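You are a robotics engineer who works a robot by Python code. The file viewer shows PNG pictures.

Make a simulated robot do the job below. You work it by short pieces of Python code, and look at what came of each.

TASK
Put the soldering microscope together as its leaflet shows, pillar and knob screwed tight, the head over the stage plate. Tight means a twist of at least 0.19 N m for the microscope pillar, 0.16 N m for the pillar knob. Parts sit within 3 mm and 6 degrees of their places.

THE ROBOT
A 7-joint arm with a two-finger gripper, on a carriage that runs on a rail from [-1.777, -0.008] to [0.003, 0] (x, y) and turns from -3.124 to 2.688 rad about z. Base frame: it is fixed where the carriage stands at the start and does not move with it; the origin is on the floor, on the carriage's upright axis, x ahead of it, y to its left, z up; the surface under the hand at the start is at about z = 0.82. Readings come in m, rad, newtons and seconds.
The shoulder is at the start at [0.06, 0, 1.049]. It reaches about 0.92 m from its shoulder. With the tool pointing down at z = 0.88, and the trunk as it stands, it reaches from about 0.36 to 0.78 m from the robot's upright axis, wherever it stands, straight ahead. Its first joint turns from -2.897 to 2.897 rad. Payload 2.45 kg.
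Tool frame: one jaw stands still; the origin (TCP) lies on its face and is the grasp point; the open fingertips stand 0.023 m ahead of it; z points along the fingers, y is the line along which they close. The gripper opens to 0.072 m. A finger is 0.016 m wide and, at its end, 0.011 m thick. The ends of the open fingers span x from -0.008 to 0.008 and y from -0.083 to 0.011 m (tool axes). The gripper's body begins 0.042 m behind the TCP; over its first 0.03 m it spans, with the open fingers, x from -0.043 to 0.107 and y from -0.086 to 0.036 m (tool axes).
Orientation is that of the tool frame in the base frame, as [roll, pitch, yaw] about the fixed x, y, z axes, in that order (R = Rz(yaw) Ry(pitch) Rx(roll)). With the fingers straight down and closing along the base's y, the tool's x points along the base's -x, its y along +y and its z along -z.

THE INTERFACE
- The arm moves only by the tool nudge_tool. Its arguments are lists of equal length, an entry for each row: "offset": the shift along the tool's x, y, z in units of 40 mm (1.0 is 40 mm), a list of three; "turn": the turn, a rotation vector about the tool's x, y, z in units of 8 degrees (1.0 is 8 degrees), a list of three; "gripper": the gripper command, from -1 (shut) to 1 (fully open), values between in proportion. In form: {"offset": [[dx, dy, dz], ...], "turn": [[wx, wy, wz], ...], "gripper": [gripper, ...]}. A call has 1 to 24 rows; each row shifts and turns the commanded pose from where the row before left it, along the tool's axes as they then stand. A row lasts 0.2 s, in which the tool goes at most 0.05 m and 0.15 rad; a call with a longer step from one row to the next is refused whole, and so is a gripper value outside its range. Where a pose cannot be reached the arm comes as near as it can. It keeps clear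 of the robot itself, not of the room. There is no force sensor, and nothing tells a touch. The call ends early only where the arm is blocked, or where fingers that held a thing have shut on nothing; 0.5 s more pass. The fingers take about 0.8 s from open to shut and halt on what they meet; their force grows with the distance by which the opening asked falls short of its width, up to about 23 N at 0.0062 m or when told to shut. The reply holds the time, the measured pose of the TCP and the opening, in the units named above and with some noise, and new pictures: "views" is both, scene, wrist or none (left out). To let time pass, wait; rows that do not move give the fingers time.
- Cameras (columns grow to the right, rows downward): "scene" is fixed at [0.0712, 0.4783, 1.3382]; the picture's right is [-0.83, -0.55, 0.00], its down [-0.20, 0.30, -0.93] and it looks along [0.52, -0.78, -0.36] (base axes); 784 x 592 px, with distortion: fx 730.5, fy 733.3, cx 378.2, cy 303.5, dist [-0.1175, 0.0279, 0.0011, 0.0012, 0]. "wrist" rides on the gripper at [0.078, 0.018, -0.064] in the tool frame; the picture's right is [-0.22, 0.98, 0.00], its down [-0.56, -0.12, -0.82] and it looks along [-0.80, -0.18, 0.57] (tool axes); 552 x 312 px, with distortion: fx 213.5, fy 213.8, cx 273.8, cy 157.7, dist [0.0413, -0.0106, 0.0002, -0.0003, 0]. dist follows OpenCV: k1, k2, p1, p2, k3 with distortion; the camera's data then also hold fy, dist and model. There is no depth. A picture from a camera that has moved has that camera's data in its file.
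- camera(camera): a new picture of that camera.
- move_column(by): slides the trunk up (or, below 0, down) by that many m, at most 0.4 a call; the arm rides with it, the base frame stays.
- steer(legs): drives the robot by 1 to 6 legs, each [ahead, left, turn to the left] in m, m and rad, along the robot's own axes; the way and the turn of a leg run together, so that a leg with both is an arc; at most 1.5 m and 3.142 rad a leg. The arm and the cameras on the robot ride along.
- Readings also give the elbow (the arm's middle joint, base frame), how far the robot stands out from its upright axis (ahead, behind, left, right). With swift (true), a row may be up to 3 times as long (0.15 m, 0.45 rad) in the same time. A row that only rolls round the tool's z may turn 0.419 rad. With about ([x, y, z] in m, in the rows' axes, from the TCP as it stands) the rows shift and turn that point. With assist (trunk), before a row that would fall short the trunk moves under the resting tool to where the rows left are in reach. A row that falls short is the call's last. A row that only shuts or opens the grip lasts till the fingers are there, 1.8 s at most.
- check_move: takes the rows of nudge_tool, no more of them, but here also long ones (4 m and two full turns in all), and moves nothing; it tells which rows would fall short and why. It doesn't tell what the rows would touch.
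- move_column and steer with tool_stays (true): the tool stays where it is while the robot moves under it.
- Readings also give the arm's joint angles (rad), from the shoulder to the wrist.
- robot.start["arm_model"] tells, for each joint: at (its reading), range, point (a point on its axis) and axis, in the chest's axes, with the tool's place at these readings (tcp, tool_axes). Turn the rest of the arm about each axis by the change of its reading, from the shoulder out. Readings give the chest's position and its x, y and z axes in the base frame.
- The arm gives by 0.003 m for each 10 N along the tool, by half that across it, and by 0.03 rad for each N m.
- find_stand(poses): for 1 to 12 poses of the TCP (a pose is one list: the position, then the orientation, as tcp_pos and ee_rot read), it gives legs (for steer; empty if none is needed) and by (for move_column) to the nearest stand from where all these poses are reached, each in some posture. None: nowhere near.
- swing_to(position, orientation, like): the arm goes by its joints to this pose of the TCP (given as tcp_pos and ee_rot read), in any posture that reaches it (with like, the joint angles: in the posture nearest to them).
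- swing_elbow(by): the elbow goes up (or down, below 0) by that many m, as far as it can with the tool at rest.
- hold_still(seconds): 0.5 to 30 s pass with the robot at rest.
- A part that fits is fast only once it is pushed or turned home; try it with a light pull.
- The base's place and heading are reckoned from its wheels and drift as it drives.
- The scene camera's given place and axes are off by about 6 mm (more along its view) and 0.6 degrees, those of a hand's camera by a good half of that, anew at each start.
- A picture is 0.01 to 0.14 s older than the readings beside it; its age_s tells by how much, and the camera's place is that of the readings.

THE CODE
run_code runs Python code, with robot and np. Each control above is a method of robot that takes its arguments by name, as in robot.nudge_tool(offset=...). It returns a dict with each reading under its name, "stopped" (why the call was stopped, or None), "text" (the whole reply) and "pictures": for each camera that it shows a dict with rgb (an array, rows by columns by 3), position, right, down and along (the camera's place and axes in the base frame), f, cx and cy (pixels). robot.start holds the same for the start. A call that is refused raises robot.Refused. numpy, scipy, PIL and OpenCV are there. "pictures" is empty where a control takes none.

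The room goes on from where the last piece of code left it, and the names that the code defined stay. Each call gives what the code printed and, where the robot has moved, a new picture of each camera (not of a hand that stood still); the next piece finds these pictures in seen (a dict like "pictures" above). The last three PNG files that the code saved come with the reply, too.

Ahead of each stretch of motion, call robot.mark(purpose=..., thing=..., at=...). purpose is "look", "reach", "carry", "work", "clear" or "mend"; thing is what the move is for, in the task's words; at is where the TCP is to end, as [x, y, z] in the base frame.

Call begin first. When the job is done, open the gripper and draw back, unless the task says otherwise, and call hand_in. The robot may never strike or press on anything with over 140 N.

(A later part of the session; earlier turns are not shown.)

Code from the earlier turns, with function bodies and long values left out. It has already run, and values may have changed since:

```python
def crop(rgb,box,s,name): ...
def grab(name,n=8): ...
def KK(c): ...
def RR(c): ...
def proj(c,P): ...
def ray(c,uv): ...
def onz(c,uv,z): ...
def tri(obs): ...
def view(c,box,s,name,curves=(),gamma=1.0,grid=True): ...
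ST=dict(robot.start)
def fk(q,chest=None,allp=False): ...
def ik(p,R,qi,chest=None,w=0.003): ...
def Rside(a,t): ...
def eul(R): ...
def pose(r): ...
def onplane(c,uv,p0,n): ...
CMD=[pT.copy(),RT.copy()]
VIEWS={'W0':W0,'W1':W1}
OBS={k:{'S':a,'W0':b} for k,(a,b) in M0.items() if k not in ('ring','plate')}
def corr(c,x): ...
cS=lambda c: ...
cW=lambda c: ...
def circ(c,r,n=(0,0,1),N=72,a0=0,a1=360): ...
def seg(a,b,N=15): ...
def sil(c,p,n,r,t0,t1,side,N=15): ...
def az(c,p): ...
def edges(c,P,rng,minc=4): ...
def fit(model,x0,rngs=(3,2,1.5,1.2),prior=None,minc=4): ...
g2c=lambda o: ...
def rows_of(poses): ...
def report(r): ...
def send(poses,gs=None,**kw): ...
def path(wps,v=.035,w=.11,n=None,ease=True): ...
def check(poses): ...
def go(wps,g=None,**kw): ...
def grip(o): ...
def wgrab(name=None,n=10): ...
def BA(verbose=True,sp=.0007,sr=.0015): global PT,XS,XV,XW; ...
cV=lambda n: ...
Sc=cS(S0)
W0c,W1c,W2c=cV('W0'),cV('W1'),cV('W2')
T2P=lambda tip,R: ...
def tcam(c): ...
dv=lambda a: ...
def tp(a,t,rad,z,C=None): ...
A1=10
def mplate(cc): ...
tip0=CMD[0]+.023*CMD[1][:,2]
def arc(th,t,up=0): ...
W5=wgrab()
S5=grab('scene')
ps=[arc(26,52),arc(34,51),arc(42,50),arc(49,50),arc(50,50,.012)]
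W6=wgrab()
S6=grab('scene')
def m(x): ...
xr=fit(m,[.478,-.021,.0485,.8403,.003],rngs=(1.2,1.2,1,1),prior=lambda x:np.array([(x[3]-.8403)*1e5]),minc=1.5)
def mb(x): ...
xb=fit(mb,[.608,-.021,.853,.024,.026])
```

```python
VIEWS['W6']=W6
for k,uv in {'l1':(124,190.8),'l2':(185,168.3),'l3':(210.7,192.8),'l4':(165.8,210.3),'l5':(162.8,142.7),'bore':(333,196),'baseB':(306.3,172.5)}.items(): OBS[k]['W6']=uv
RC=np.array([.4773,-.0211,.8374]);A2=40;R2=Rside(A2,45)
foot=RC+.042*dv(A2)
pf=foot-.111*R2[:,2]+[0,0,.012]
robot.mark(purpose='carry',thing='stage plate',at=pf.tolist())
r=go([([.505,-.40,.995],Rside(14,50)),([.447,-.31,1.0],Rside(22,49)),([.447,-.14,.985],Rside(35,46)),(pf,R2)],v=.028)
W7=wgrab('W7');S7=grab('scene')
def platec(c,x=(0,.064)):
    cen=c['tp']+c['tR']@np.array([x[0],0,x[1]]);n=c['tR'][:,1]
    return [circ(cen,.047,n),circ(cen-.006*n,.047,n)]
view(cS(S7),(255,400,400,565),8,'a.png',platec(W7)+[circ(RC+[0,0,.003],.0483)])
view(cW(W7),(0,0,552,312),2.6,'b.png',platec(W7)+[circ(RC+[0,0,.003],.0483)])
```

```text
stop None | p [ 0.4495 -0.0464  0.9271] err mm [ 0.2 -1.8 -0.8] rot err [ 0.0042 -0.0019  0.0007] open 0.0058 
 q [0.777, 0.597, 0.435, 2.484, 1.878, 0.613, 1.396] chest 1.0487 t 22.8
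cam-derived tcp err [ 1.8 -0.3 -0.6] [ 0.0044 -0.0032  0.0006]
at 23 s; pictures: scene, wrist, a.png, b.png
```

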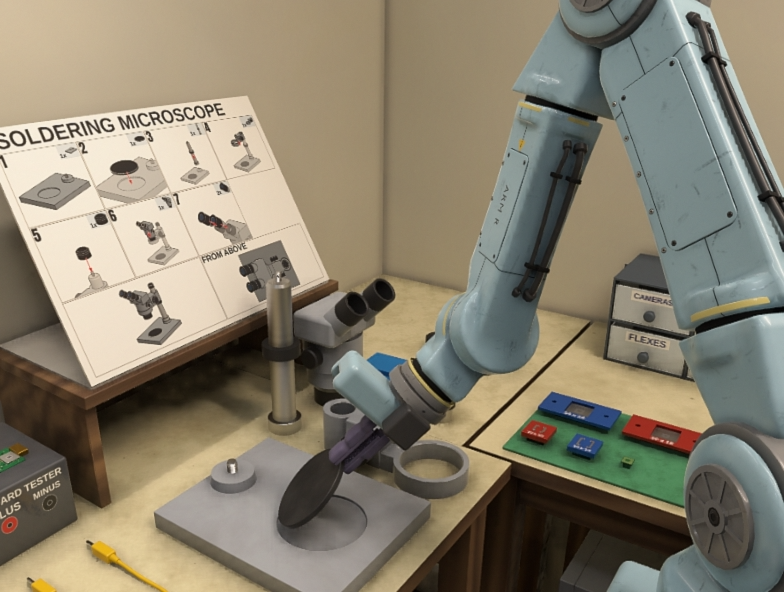

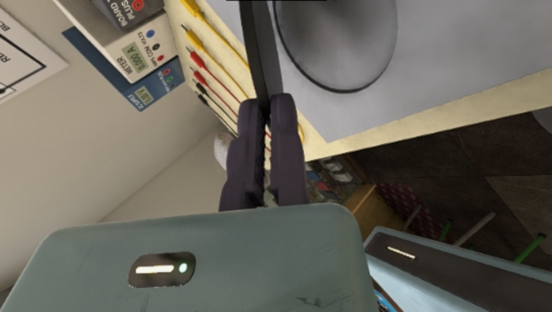

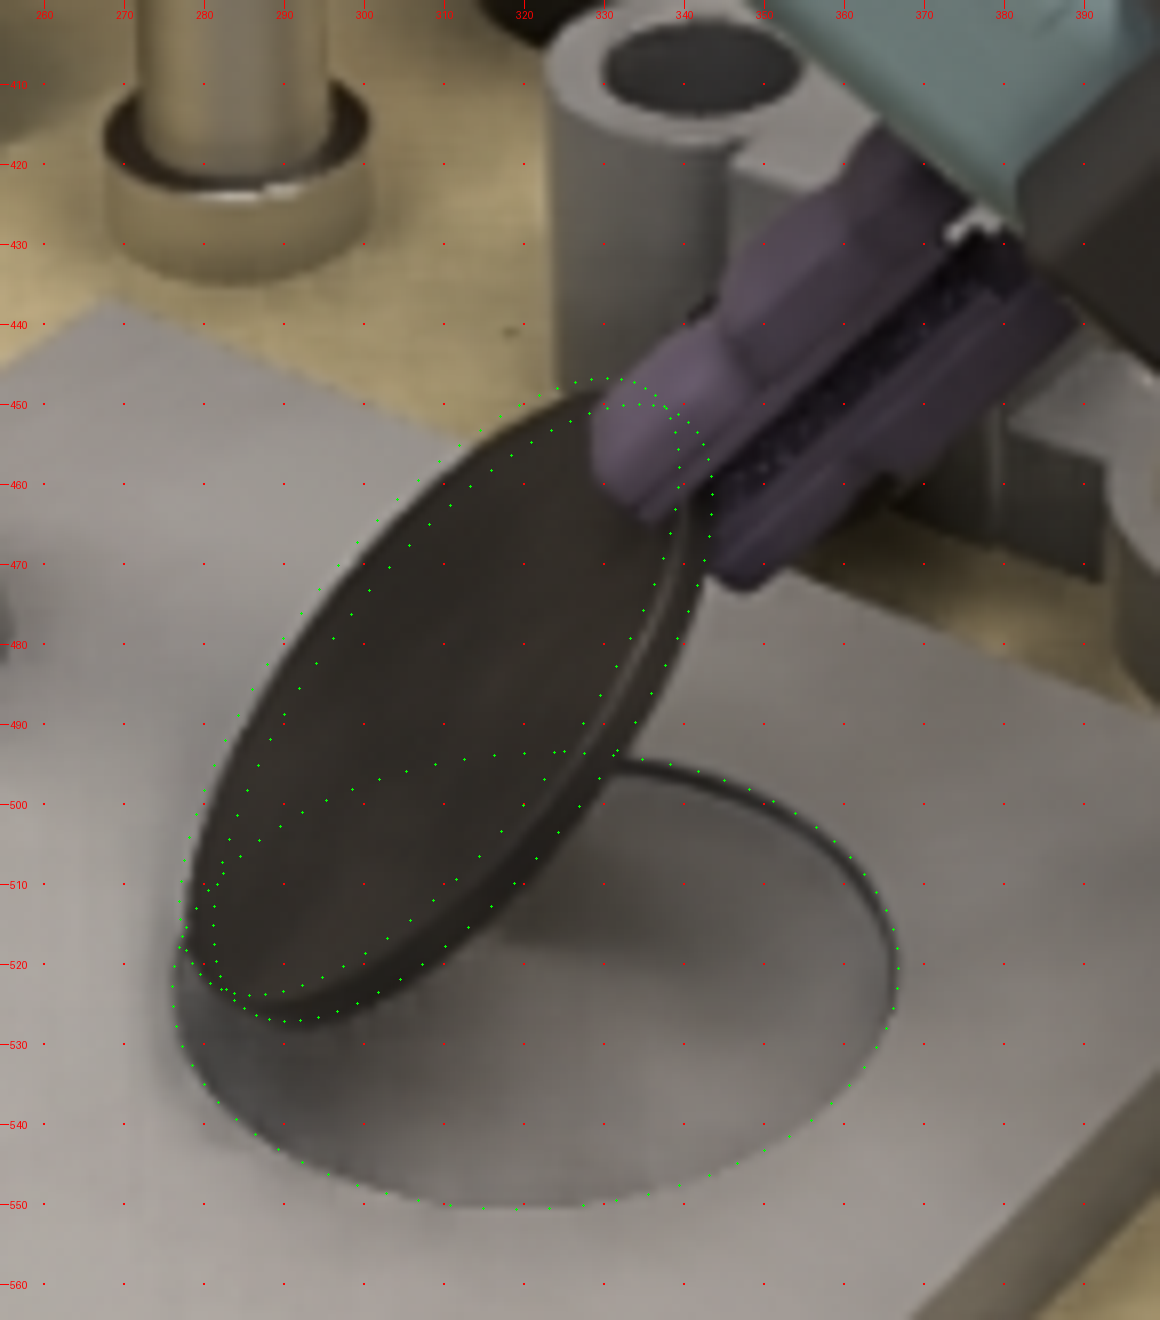

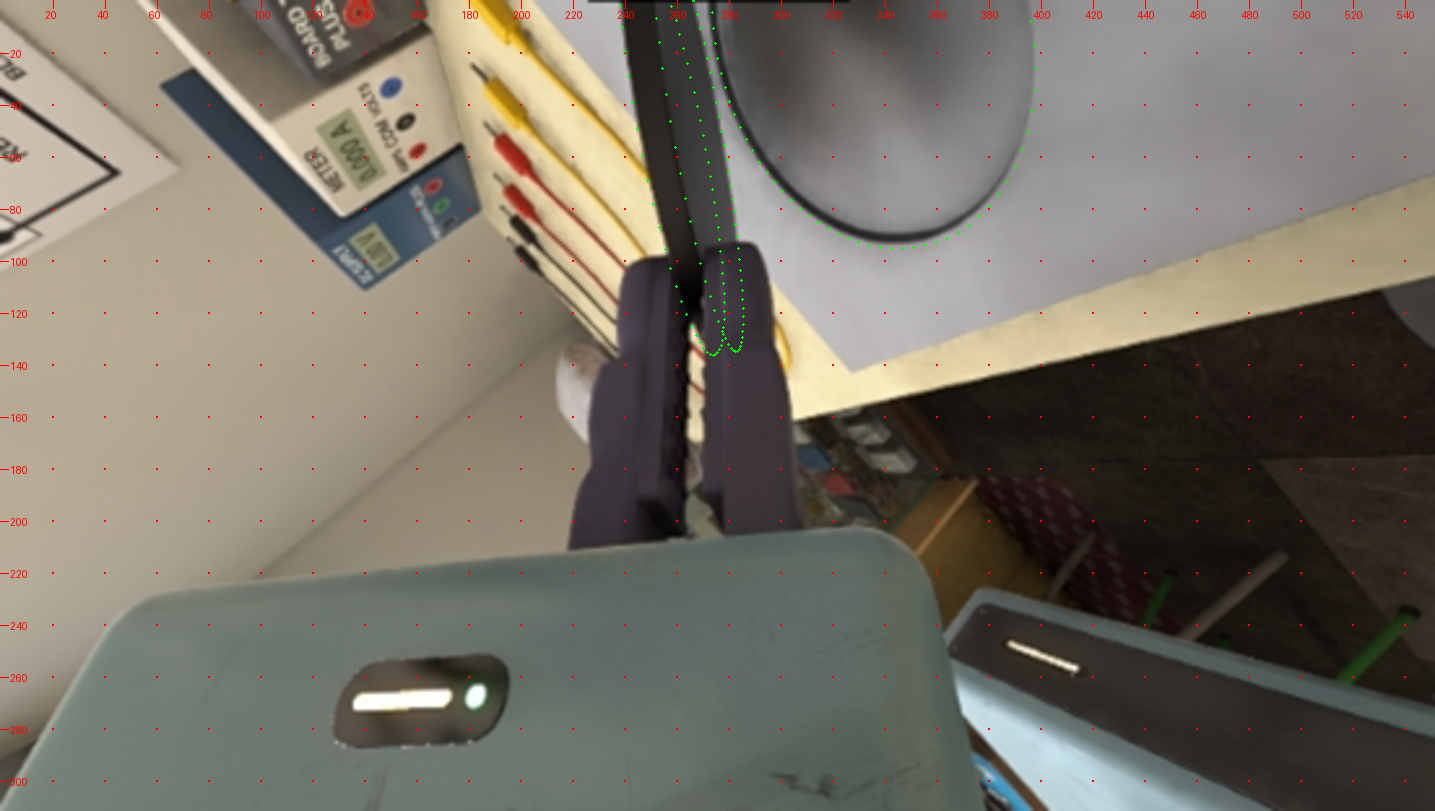

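```python
W7c=cW(W7);S7c=cS(S7)
def m(x):
    c=np.array([x[0],x[1],.8403]);a=az(W7c,c);return [(W7c,circ(c,.0483,a0=a+100,a1=a+250,N=40))]
xr7=fit(m,RC[:2],rngs=(1.2,1.2,1))
def m(x):
    cen=W7['tp']+W7['tR']@x[:3];n=W7['tR'][:,1];X=W7['tR'][:,0];Z=W7['tR'][:,2]
    ar=lambda c,a0,a1: np.array([c+.047*(np.cos(a)*Z+np.sin(a)*X) for a in np.radians(np.linspace(a0,a1,30))])
    return [(S7c,ar(cen-.006*n,10,150)),(S7c,ar(cen,-20,-130))]
xt=fit(m,[0,0,.064],prior=lambda x:np.array([x[0]/.001,x[1]/.0005]))
```

```text
fit [ 0.4792 -0.0216] | rms [(32, 0.09)]
fit [-0.0001  0.0015  0.0641] | rms [(27, 0.22), (29, 0.28)]
at 23 s; pictures: none, as the robot has not moved
```

```python
RC=np.array([.4777,-.0202,.8376]);d2=dv(A2)
def lay(th,t,f):
    R=Rside(A2,t);th=np.radians(th);rim=RC+(f-.094*np.cos(th))*d2+[0,0,.094*np.sin(th)];return (rim-.017*R[:,2],R)
e=lay(45,45,.0438)
ps=[(e[0]+[0,0,.005],e[1]),(e[0]+[0,0,.0005],e[1]),(e[0]+[0,0,.0005],e[1]),lay(41,45,.0448),lay(34,46,.0457),lay(27,47,.0463),lay(20,49,.0468),lay(14,52,.0472),lay(10,55,.0476)]
print(check(ps))
robot.mark(purpose='carry',thing='stage plate',at=ps[-1][0].tolist())
r=send(ps,[0,0]+[.034]*7)
W8=wgrab('W8');S8=grab('scene')
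view(cS(S8),(255,440,420,565),8,'a.png',[circ(RC+[0,0,.003],.0483)],gamma=.7)
view(cW(W8),(100,0,360,210),5,'b.png',gamma=.7)
```

```text
every row is in reach
stop None | p [ 0.4354 -0.0568  0.8669] err mm [-0.4 -1.4 -0.9] rot err [ 0.0043  0.0027 -0.0003] open 0.0339 
 q [0.628, 0.7, 0.278, 2.47, 2.053, 0.538, 1.25] chest 1.0486 t 25.4
cam-derived tcp err [ 1.1 -0.5  0.3] [ 0.006   0.0006 -0.0016]
at 25 s; pictures: scene, wrist, a.png, b.png
```

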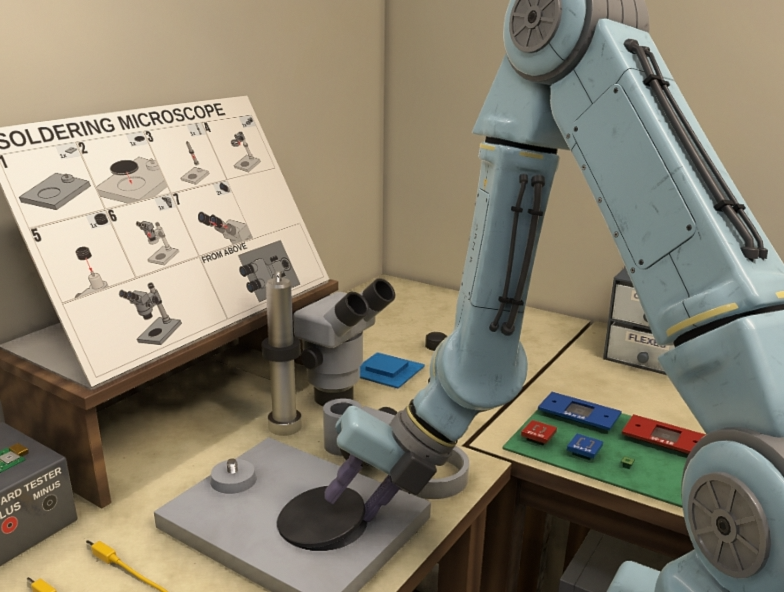

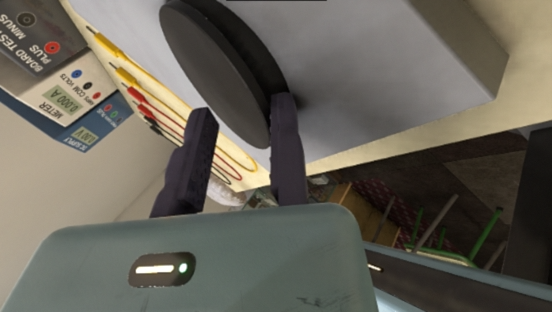

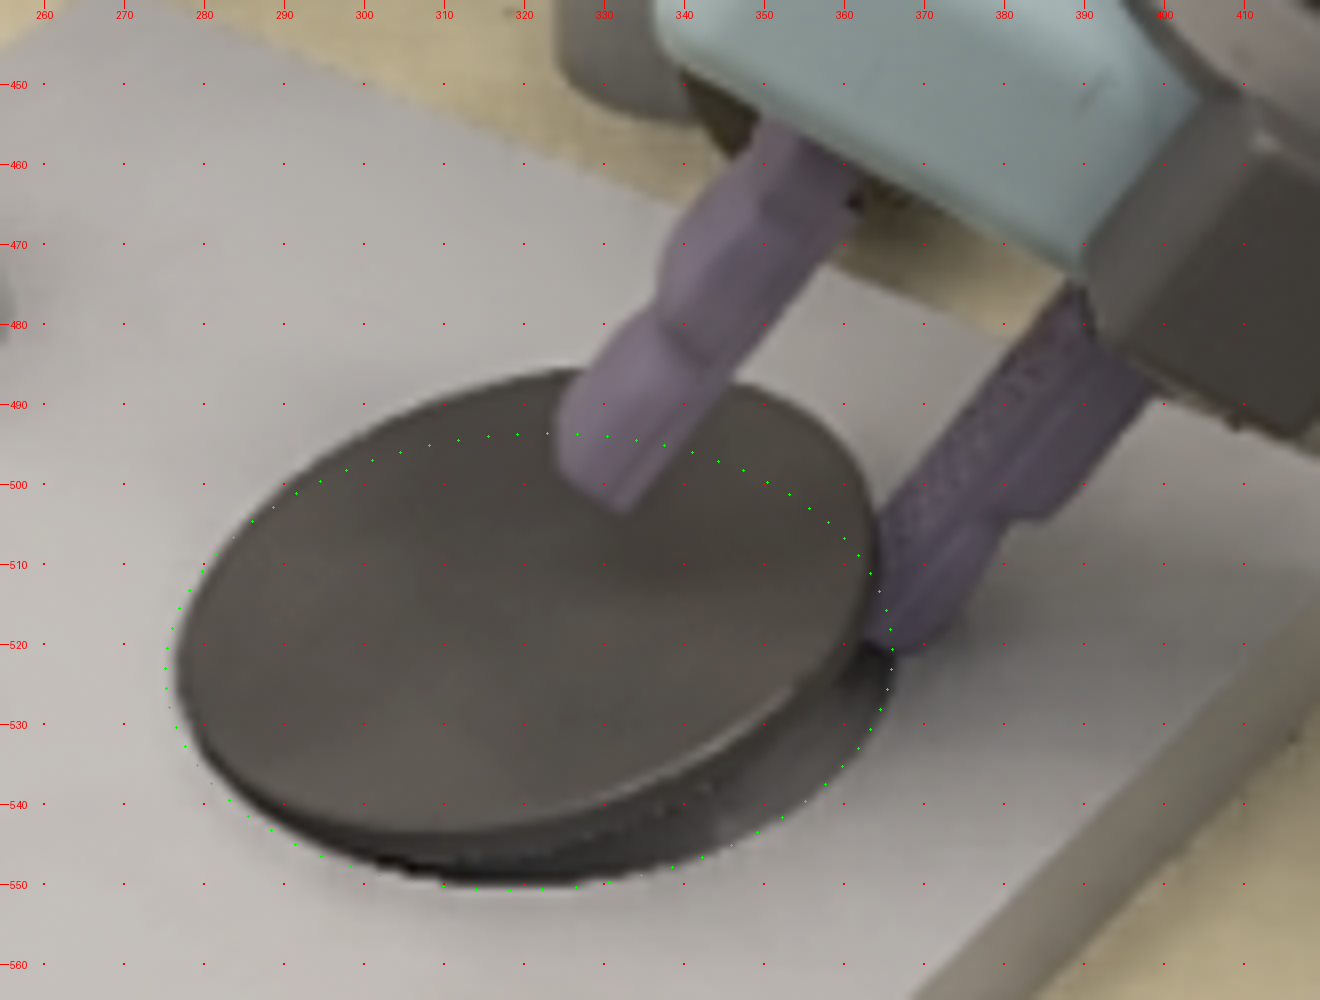

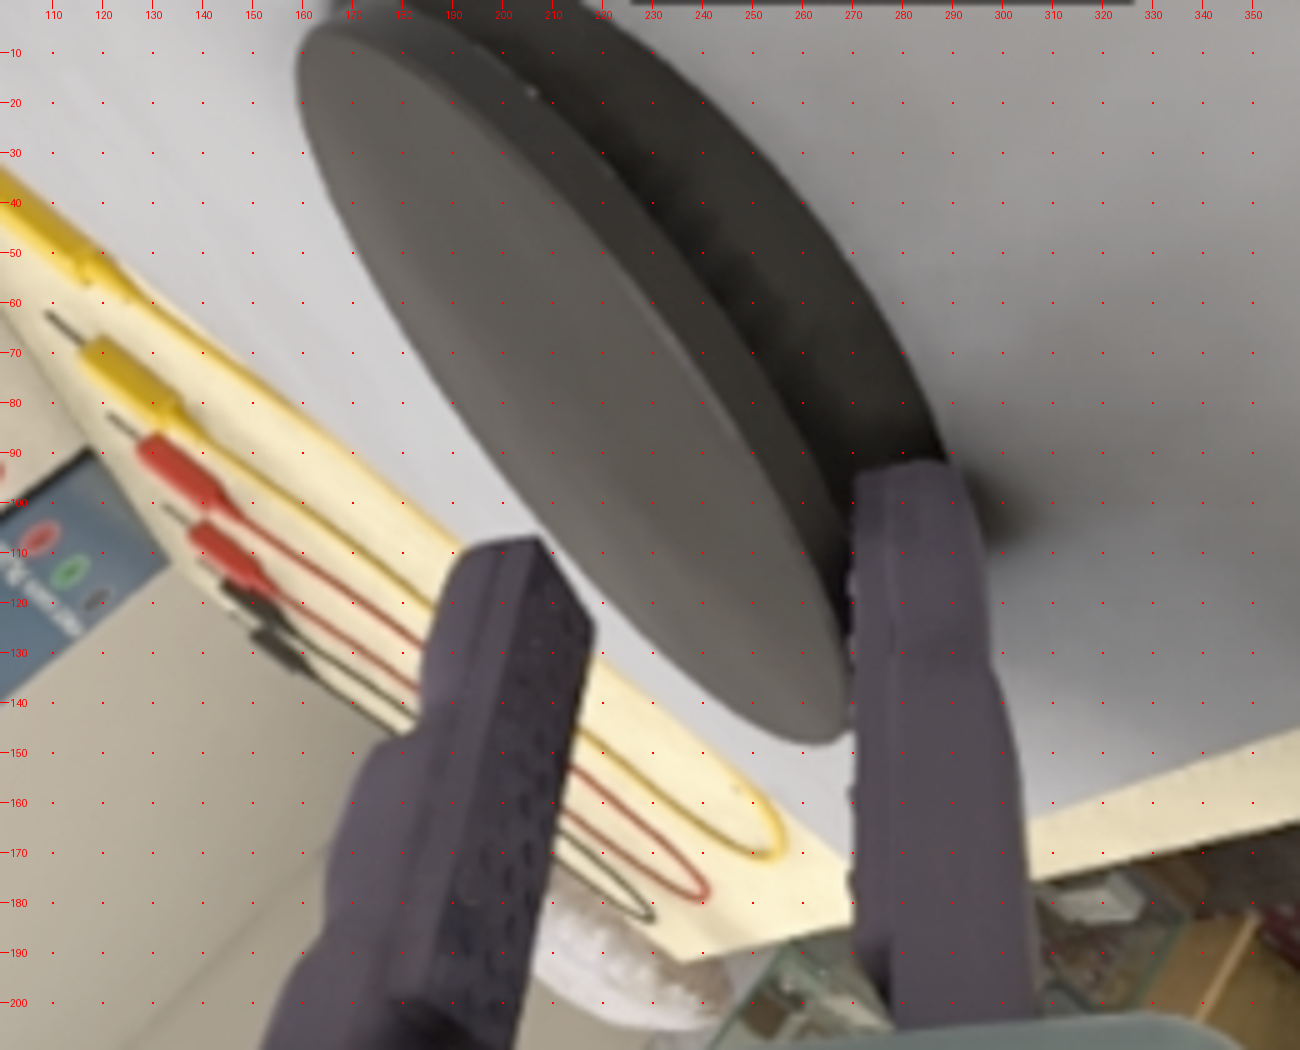

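```python
ps=[tp(A2,61,.0421,.8472,RC),tp(A2,67,.0435,.8459,RC),tp(A2,71,.046,.8452,RC),tp(A2,73,.050,.8452,RC),tp(A2,74,.053,.852,RC)]
robot.mark(purpose='clear',thing='stage plate',at=ps[-1][0].tolist())
r=send(ps,[.05]*5)
W9=wgrab('W9');S9=grab('scene');S9c=cS(S9)
def m(x):
    c=np.array(x[:3]);a=az(S9c,c);return [(S9c,circ(c,.047,a0=a-170,a1=a-100,N=30)),(S9c,circ(c,.047,a0=a-60,a1=a+60,N=30))]
view(S9c,(255,440,420,565),8,'a.png',[circ([.4773,-.0211,.8434],.047)],gamma=.7)
view(cW(W9),(60,0,360,210),4.5,'b.png',gamma=.7)
```

```text
stop None | p [ 0.4321 -0.0588  0.8752] err mm [-0.1 -0.5  1.1] rot err [-0.0025  0.0014  0.0007] open 0.0499 
 q [0.59, 0.63, 0.394, 2.393, 2.157, 0.003, 1.573] chest 1.0486 t 26.9
cam-derived tcp err [ 0.9 -0.3  0.5] [ 0.0019 -0.     -0.0011]
at 27 s; pictures: scene, wrist, a.png, b.png
```

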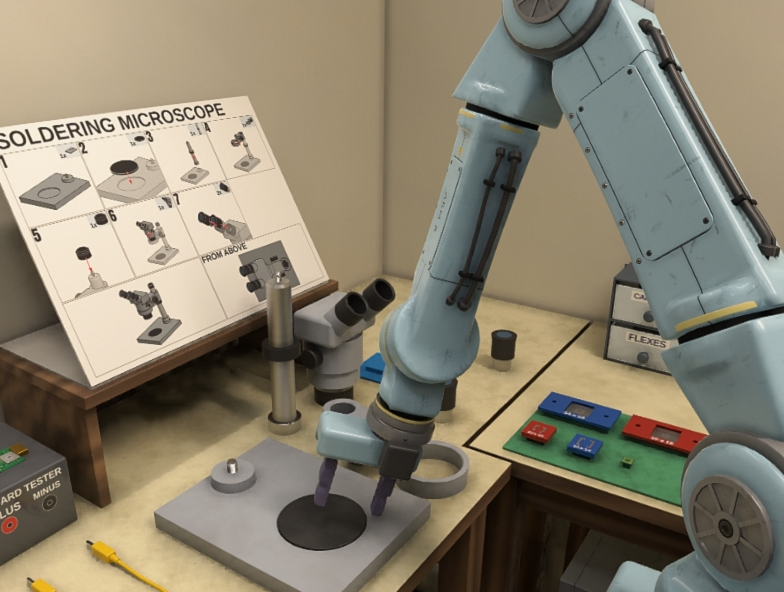

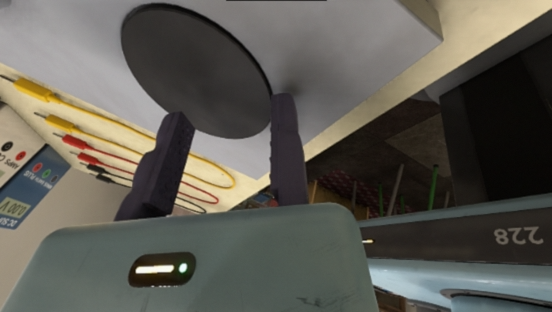

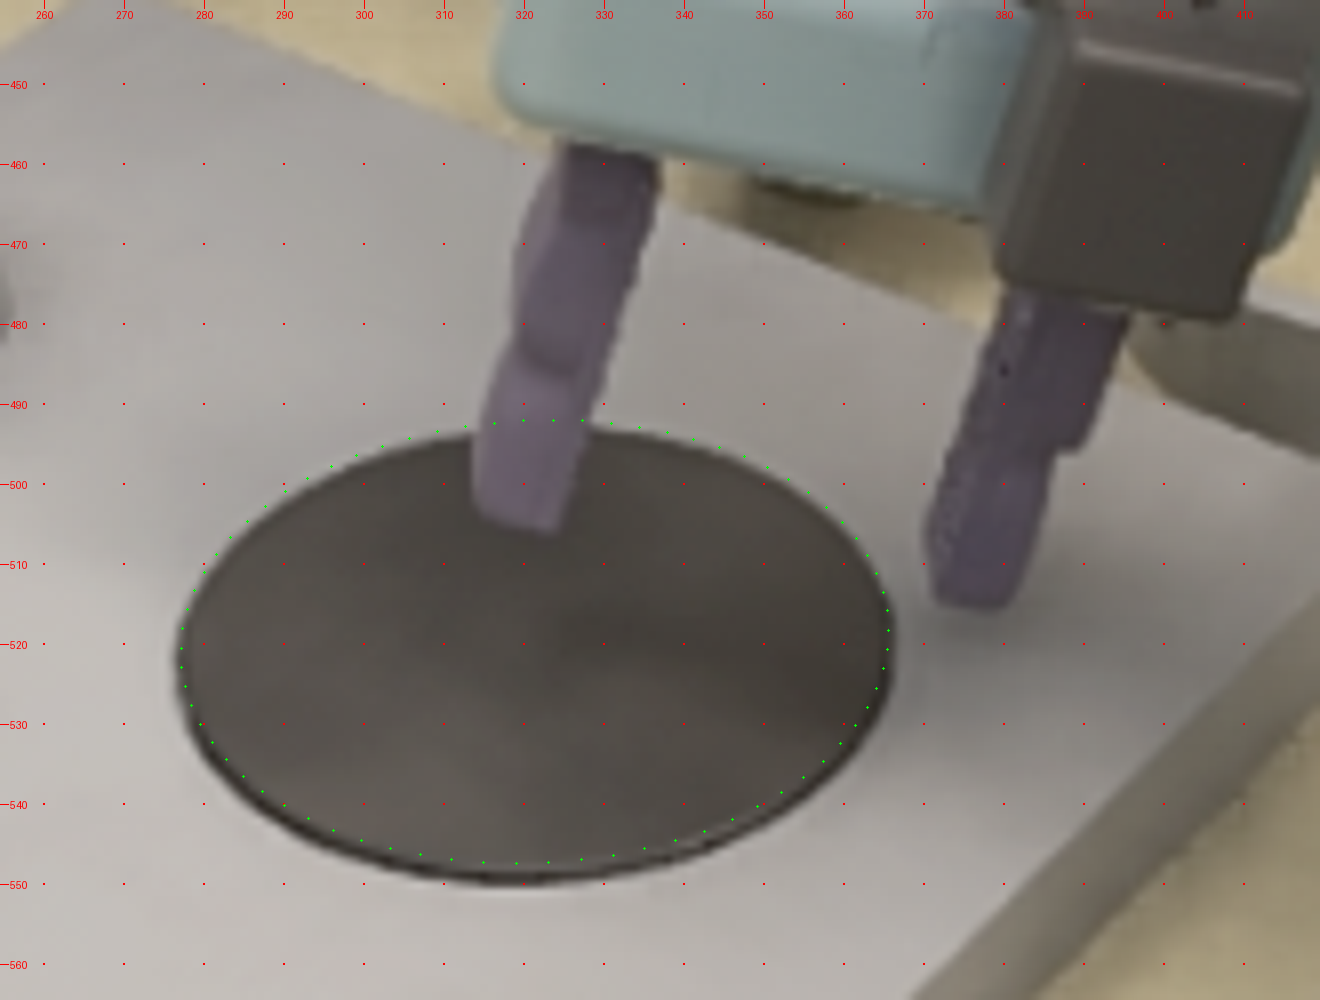

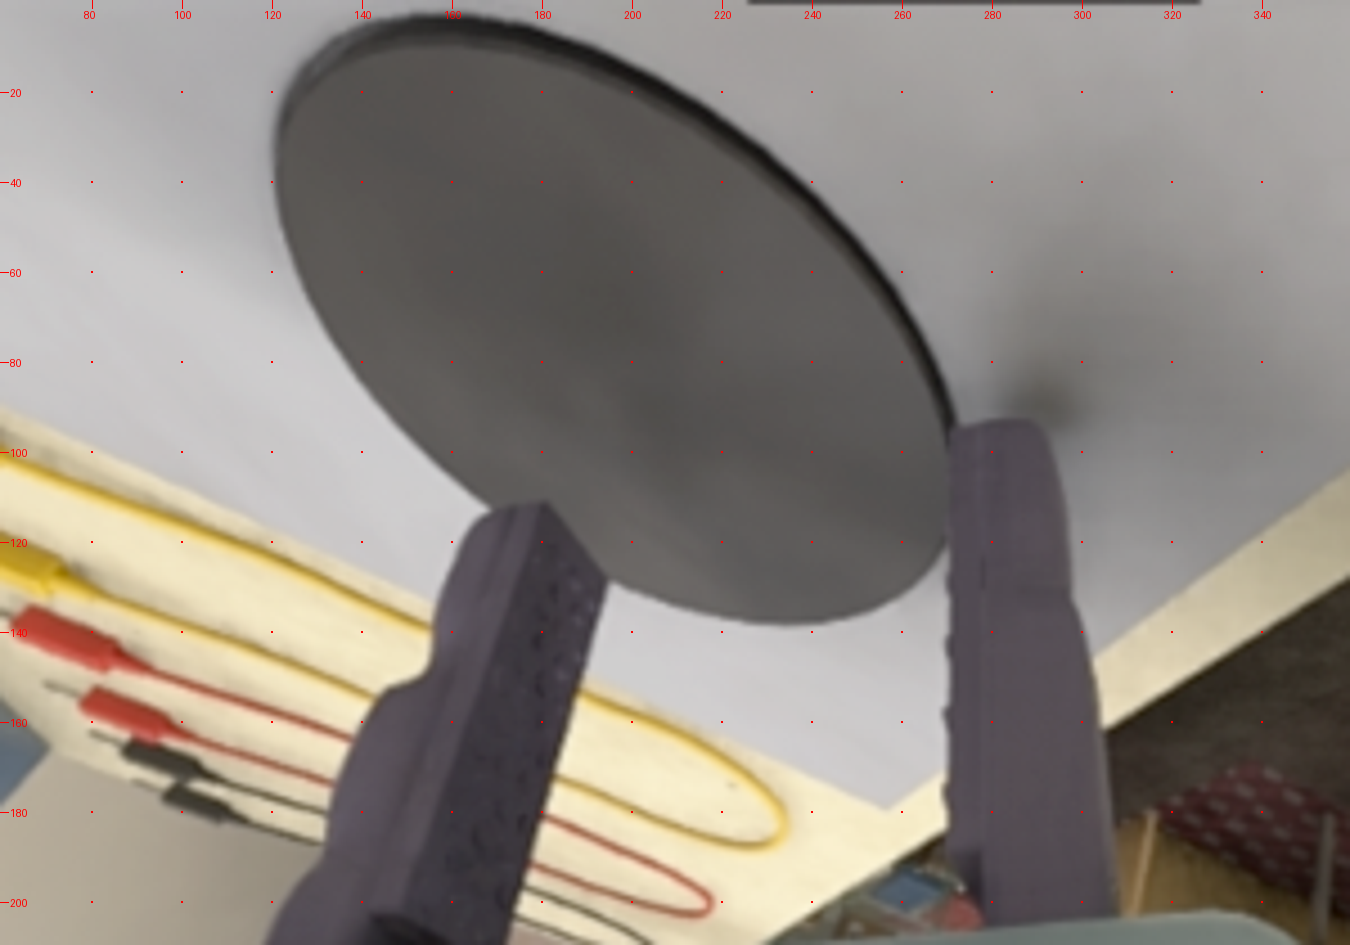

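```python
W9c=cW(W9)
def m(x):
    c=np.array(x[:3]);a=az(S9c,c);a2=az(W9c,c);n=[x[3],x[4],1]
    return [(S9c,circ(c,.047,n,a0=a-160,a1=a-100,N=20)),(S9c,circ(c,.047,n,a0=a+100,a1=a+160,N=20)),(W9c,circ(c,.047,n,a0=a2+85,a1=a2+150,N=20)),(W9c,circ(c,.047,n,a0=a2+190,a1=a2+240,N=20))]
fit(m,[.4775,-.021,.8434,0,0])
def mpil(cams,zb=None):
    def m(x):
        out=[]
        for cc in cams:
            p=np.array([x[0],x[1],x[2]]);a=az(cc,p)
            out+=[(cc,sil(cc,p,[0,0,1],x[3],.025,.09,1)),(cc,sil(cc,p,[0,0,1],x[3],.025,.09,-1)),(cc,sil(cc,p,[0,0,1],x[3],.17,.20,1)),(cc,sil(cc,p,[0,0,1],x[3],.13,.16,-1)),(cc,circ(p,x[4],a0=a-60,a1=a+60,N=20)),(cc,circ(p+[0,0,x[5]],x[6],a0=a-35,a1=a+35,N=15)),(cc,circ(p+[0,0,x[7]],x[3],a0=a-50,a1=a+50,N=15))]
        return out
    return m
xpl=fit(mpil([Sc]),[.6618,-.175,.8203,.016,.022,.105,.024,.118],prior=lambda x:np.array([(x[2]-.8203)*1e5,(x[1]+.175)/.002]))
view(Sc,(245,262,325,440),7,'a.png',[P for c,P in mpil([Sc])(xpl)]+[circ([xpl[0],xpl[1],1.03],.016),circ([xpl[0],xpl[1],.8203],.022),circ([xpl[0],xpl[1],.8203+xpl[7]],.024)],gamma=.7)
def Rdown(azx):
    a=np.radians(azx);x=np.array([np.cos(a),np.sin(a),0]);z=np.array([0,0,-1.]);return np.stack([x,np.cross(z,x),z],1)
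for pp in ([.662,-.175,1.012],[.6076,-.021,1.05]):
  for azx in (-40,-55,-70):
    R=Rdown(azx);print(azx,ik(np.array(pp)+.016*R[:,1],R,np.array([.2,.75,0,1.35,-.4,1.4,-2.8])))
```

```text
fit [ 0.4787 -0.023   0.8424  0.0148 -0.0397] | rms [(20, 0.56), (20, 0.14), (20, 0.21), (17, 0.25)]
fit [ 0.6604 -0.1724  0.8203  0.016   0.0229  0.1078  0.0217  0.1206] | rms [(15, 0.31), (12, 0.35), (15, 0.37), (15, 0.11), (20, 0.16), (15, 0.1), (13, 0.27)]
-40 (array([ 0.4194,  0.7947,  0.2092,  1.2614, -0.5299,  1.2987, -3.002 ]), np.float64(4.274024216058685e-05))
-55 (array([ 0.3036,  0.7768,  0.0001,  1.2805, -0.3555,  1.2766, -2.8403]), np.float64(6.655232857316204e-06))
-70 (array([ 0.262 ,  0.77  , -0.0662,  1.2959, -0.3001,  1.2681, -2.6066]), np.float64(1.386962034508582e-05))
-40 (array([ 0.1156,  0.5499,  0.0797,  1.5944, -0.3702,  1.1726, -2.785 ]), np.float64(2.7805147322189166e-05))
-55 (array([ 0.0646,  0.5421,  0.012 ,  1.6067, -0.3256,  1.1648, -2.5501]), np.float64(3.577436345817322e-05))
-70 (array([ 0.0101,  0.5379, -0.058 ,  1.6154, -0.2813,  1.1606, -2.3162]), np.float64(4.5252007954001566e-05))
at 27 s; pictures: a.png
```

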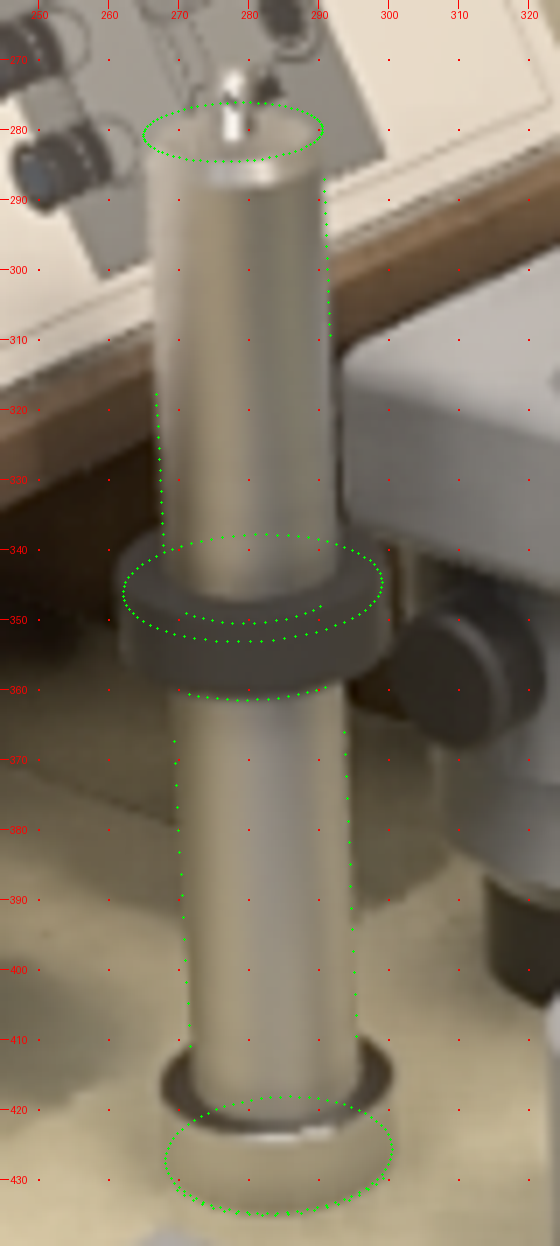

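```python
robot.mark(purpose='work',thing='stage plate',at=tp(A2,80,-.004,.842,RC)[0].tolist())
r=send([tp(A2,77,.035,.857,RC),tp(A2,80,.008,.856,RC),tp(A2,80,-.003,.848,RC),tp(A2,80,-.004,.842,RC)],[.052]*4)
p,R=pose(r);print('lowest corner z',(p+R@[0,.011,.023])[2])
Rp=Rdown(-55);PIL=np.array([.661,-.174,0]);ph=PIL+.023*Rp[:,1]+[0,0,1.085]
robot.mark(purpose='reach',thing='microscope pillar',at=(PIL+.016*Rp[:,1]+[0,0,1.01]).tolist())
qh,e=ik(ph,Rp,np.array([.3,.7,0,1.25,-.36,1.4,-2.8]));print(qh,e)
qa,e=ik(np.array([.49,-.04,1.02]),Rside(A2,78),np.array(ST['joint angles']));print(qa,e)
for s in np.linspace(0,1,9):
    p,R=fk(qa+(qh-qa)*s);print(p,R[:,2])
```

```text
stop None | p [ 0.4753 -0.0217  0.8691] err mm [-2.4 -1.5  4.4] rot err [-0.0019  0.0023 -0.0013] open 0.0529 
 q [0.485, 0.703, 0.482, 2.234, 2.3, -0.262, 1.698] chest 1.0486 t 28.0
lowest corner z 0.8445595063139061
[ 0.3104  0.7049  0.0007  1.1885 -0.4295  1.4814 -2.9202] 1.489313427368319e-05
[ 0.9178  0.5044  0.9851  2.1083  2.8465 -0.7279  1.411 ] 7.726624161142916e-05
[ 0.49   -0.04    1.0199] [ 0.1594  0.1335 -0.9781]
[ 0.5776 -0.079   1.0394] [ 0.4721  0.0399 -0.8806]
[ 0.6474 -0.0997  1.0722] [ 0.7003  0.0478 -0.7123]
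[ 0.6932 -0.1013  1.1026] [ 0.8104  0.1566 -0.5646]
[ 0.7141 -0.092   1.117 ] [ 0.7965  0.3145 -0.5165]
[ 0.7133 -0.0868  1.1111] [ 0.6753  0.4345 -0.596 ]
[ 0.6965 -0.0995  1.0926] [ 0.478   0.434  -0.7637]
[ 0.6706 -0.1354  1.0782] [ 0.2413  0.2779 -0.9298]
[ 0.6422 -0.1872  1.085 ] [ 0. -0. -1.]
at 28 s; pictures: scene, wrist
```

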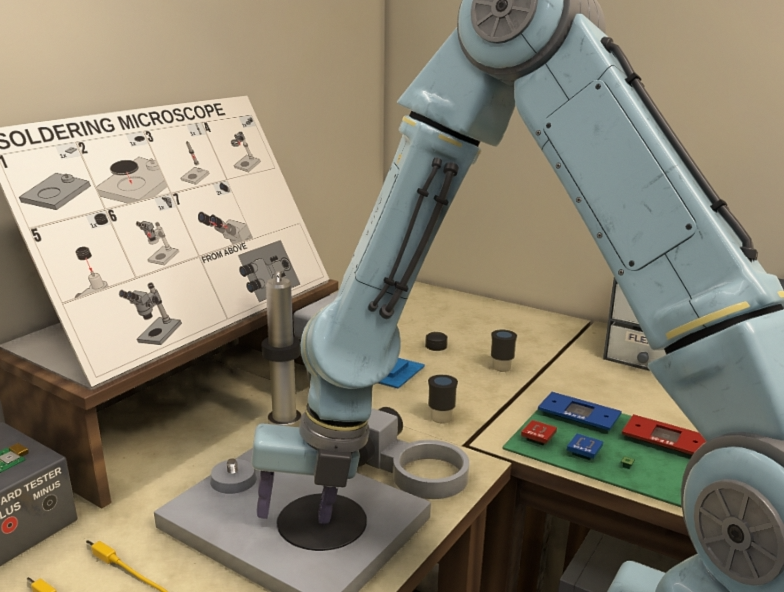

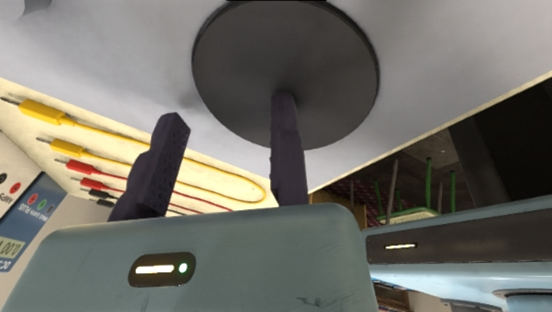

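```python
W10=wgrab('W10');S10=grab('scene')
import itertools
def boxpts(xs,ys,zs,n=4): return np.array(list(itertools.product(np.linspace(*xs,n),np.linspace(*ys,n),np.linspace(*zs,n))))
def hand(o): return np.vstack([boxpts((-.008,.008),(0,.013),(-.042,.023)),boxpts((-.008,.008),(-o-.013,-o),(-.042,.023)),boxpts((-.025,.03),(-.086,.036),(-.075,-.042),6),boxpts((-.043,.107),(-.01,.036),(-.095,-.042),7),boxpts((-.04,.04),(-.04,.04),(-.22,-.08))])
def clr(p,R,o=.053):
    H=hand(o)@R.T+p
    leaf=(-((H[:,0]-.715)*.866-(H[:,2]-.984)*.5)).min()
    pil=np.sqrt(np.maximum(np.hypot(H[:,0]-.661,H[:,1]+.174)-.016,0)**2+np.maximum(H[:,2]-1.041,0)**2).min()
    hd=np.linalg.norm(np.maximum(np.maximum([.575,-.335,.82]-H,H-[.7,-.22,1.005]),0),axis=1).min()
    return np.round([leaf,pil,hd,H[:,2].min()],3)
qn=np.array(ST['joint angles'])
for a,t in [(30,66),(20,62)]:
    qa,e=ik(np.array([.465,-.035,.93]),Rside(a,t),qn);print(qa,e)
    ph=np.array([.60,-.17,1.11])
    qh,e=ik(ph,Rp,np.array([.3,.6,0,1.3,-.36,1.4,-2.8]));print(qh,e)
    for s in np.linspace(0,1,9):
        p,R=fk(qa+(qh-qa)*s);print(p,clr(p,R))
```

```text
cam-derived tcp err [0.1 0.3 4.2] [ 0.0014  0.0015 -0.0009]
[0.6502 0.525  0.5422 2.3755 2.2848 0.0223 1.6833] 2.0658747784664164e-05
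[ 0.3071  0.5653  0.0054  1.3686 -0.4129  1.4303 -2.8928] 4.483852252048255e-06
[ 0.465 -0.035  0.93 ] [0.137 0.139 0.109 0.904]
[ 0.5302 -0.0398  0.9594] [0.123 0.073 0.107 0.932]
[ 0.5769 -0.0383  0.9918] [0.096 0.11  0.114 0.966]
[ 0.6049 -0.0356  1.0201] [0.086 0.072 0.12  0.964]
[ 0.6173 -0.038   1.0406] [0.089 0.075 0.088 0.977]
[ 0.6188 -0.0512  1.0538] [0.071 0.021 0.077 1.   ]
[ 0.6144 -0.0787  1.0649] [0.063 0.035 0.07  1.034]
[ 0.6076 -0.12    1.0812] [0.074 0.041 0.086 1.056]
[ 0.6  -0.17  1.11] [0.1   0.048 0.09  1.087]
[0.4249 0.4754 0.2771 2.4323 2.4518 0.2441 1.6007] 7.60268988473002e-05
[ 0.3071  0.5653  0.0054  1.3686 -0.4129  1.4303 -2.8928] 4.483852252048255e-06
[ 0.465 -0.035  0.93 ] [0.136 0.157 0.116 0.904]
[ 0.5283 -0.0325  0.9624] [0.126 0.081 0.103 0.935]
[ 0.5729 -0.0251  0.9964] [0.102 0.121 0.13  0.975]
[ 0.5988 -0.0188  1.0252] [0.094 0.088 0.132 0.972]
[ 0.6097 -0.0201  1.0454] [0.098 0.091 0.109 0.98 ]
[ 0.6109 -0.0349  1.0578] [0.08  0.037 0.09  1.001]
[ 0.6078 -0.066   1.0677] [0.07  0.035 0.084 1.034]
[ 0.6038 -0.1128  1.0826] [0.078 0.047 0.087 1.057]
[ 0.6  -0.17  1.11] [0.1   0.048 0.09  1.087]
at 28 s; pictures: none, as the robot has not moved
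```

```python
robot.mark(purpose='reach',thing='microscope pillar',at=(PIL+.016*Rp[:,1]+[0,0,1.01]).tolist())
r=go([([.474,-.023,.90],Rside(36,77)),([.468,-.035,.975],Rside(25,62))],g=.05)
ph=np.array([.59,-.165,1.12]);qa=np.array(ST['joint angles'])
qh,e=ik(ph,Rp,np.array([.3,.6,-.03,1.3,-.36,1.4,-2.8]))
cl=np.min([clr(*fk(qa+(qh-qa)*s)) for s in np.linspace(0,1,30)],0);print(qh,cl)
assert cl[:3].min()>.04
def swing(p,R,q):
    r=robot.swing_to(position=list(map(float,p)),orientation=eul(R),like=list(map(float,q)));CMD[0],CMD[1]=np.array(p,float),R.copy();ST.update(r);report(r);return r
r=swing(ph,Rp,qh)
W11=wgrab('W11');S11=grab('scene')
view(cW(W11),(0,0,552,312),2.6,'a.png',[circ([.661,-.174,1.028],.016),circ(xb[:3],.025)])
```

```text
stop None | p [ 0.4664 -0.0341  0.973 ] err mm [-1.6  0.9 -2. ] rot err [ 0.0012 -0.0026 -0.0035] open 0.0503 
 q [0.817, 0.438, 0.73, 2.389, 2.407, -0.01, 1.681] chest 1.048 t 29.5
[ 0.2946  0.5292 -0.0102  1.399  -0.407   1.4374 -2.8994] [0.08  0.046 0.079 0.948]
stop None | p [ 0.5897 -0.1647  1.1192] err mm [-0.3  0.3 -0.8] rot err [-0.0007 -0.0025  0.0039] open 0.0503 
 q [0.314, 0.529, 0.017, 1.401, -0.419, 1.433, -2.89] chest 1.048 t 36.8
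cam-derived tcp err [ 1.2  1.  -0.8] [ 0.0014 -0.0025  0.0023]
at 37 s; pictures: scene, wrist, a.png
```

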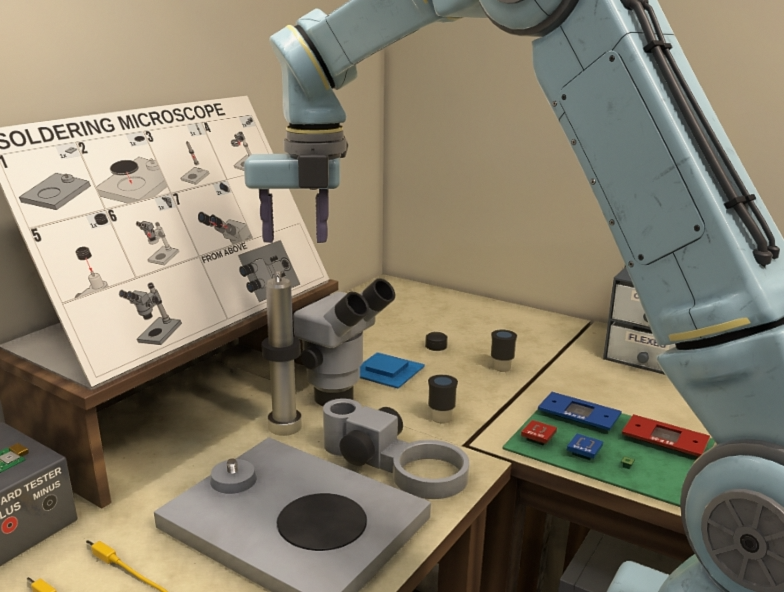

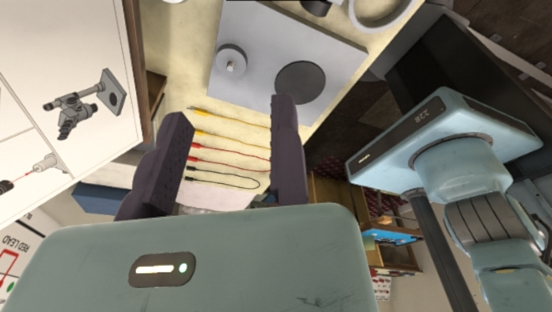

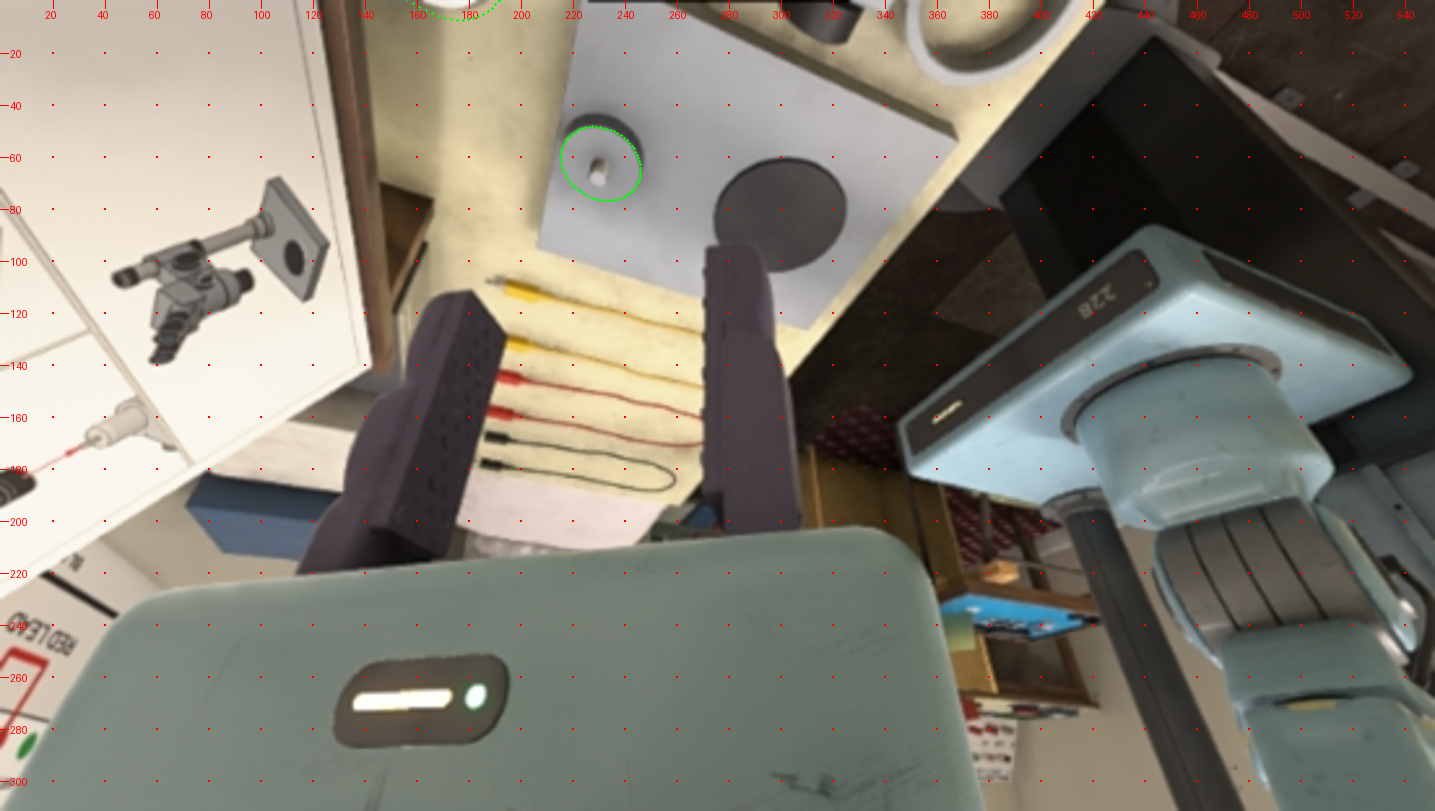

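```python
Rp=Rdown(-57)
ph=PIL+.021*Rp[:,1]+[0,0,1.056]
r=go([(ph+[-.004,0,.03],Rp),(ph,Rp)],v=.025)
W12=wgrab('W12');S12=grab('scene')
view(cW(W12),(140,0,340,160),6,'a.png',[circ([.661,-.174,1.028],.016),circ([.661,-.174,.943],.025)])
view(W11,(195,0,385,135),7,'b.png')
view(cS(S11),(240,170,350,255),11,'c.png')
```

```text
stop None | p [ 0.6433 -0.1847  1.056 ] err mm [-0.1  0.7  0. ] rot err [ 0.002   0.0006 -0.0012] open 0.0503 
 q [0.319, 0.726, 0.021, 1.239, -0.41, 1.393, -2.841] chest 1.048 t 38.3
cam-derived tcp err [ 1.2 -0.6  0.1] [ 0.0024 -0.0002 -0.002 ]
at 38 s; pictures: scene, wrist, a.png, b.png, c.png
```

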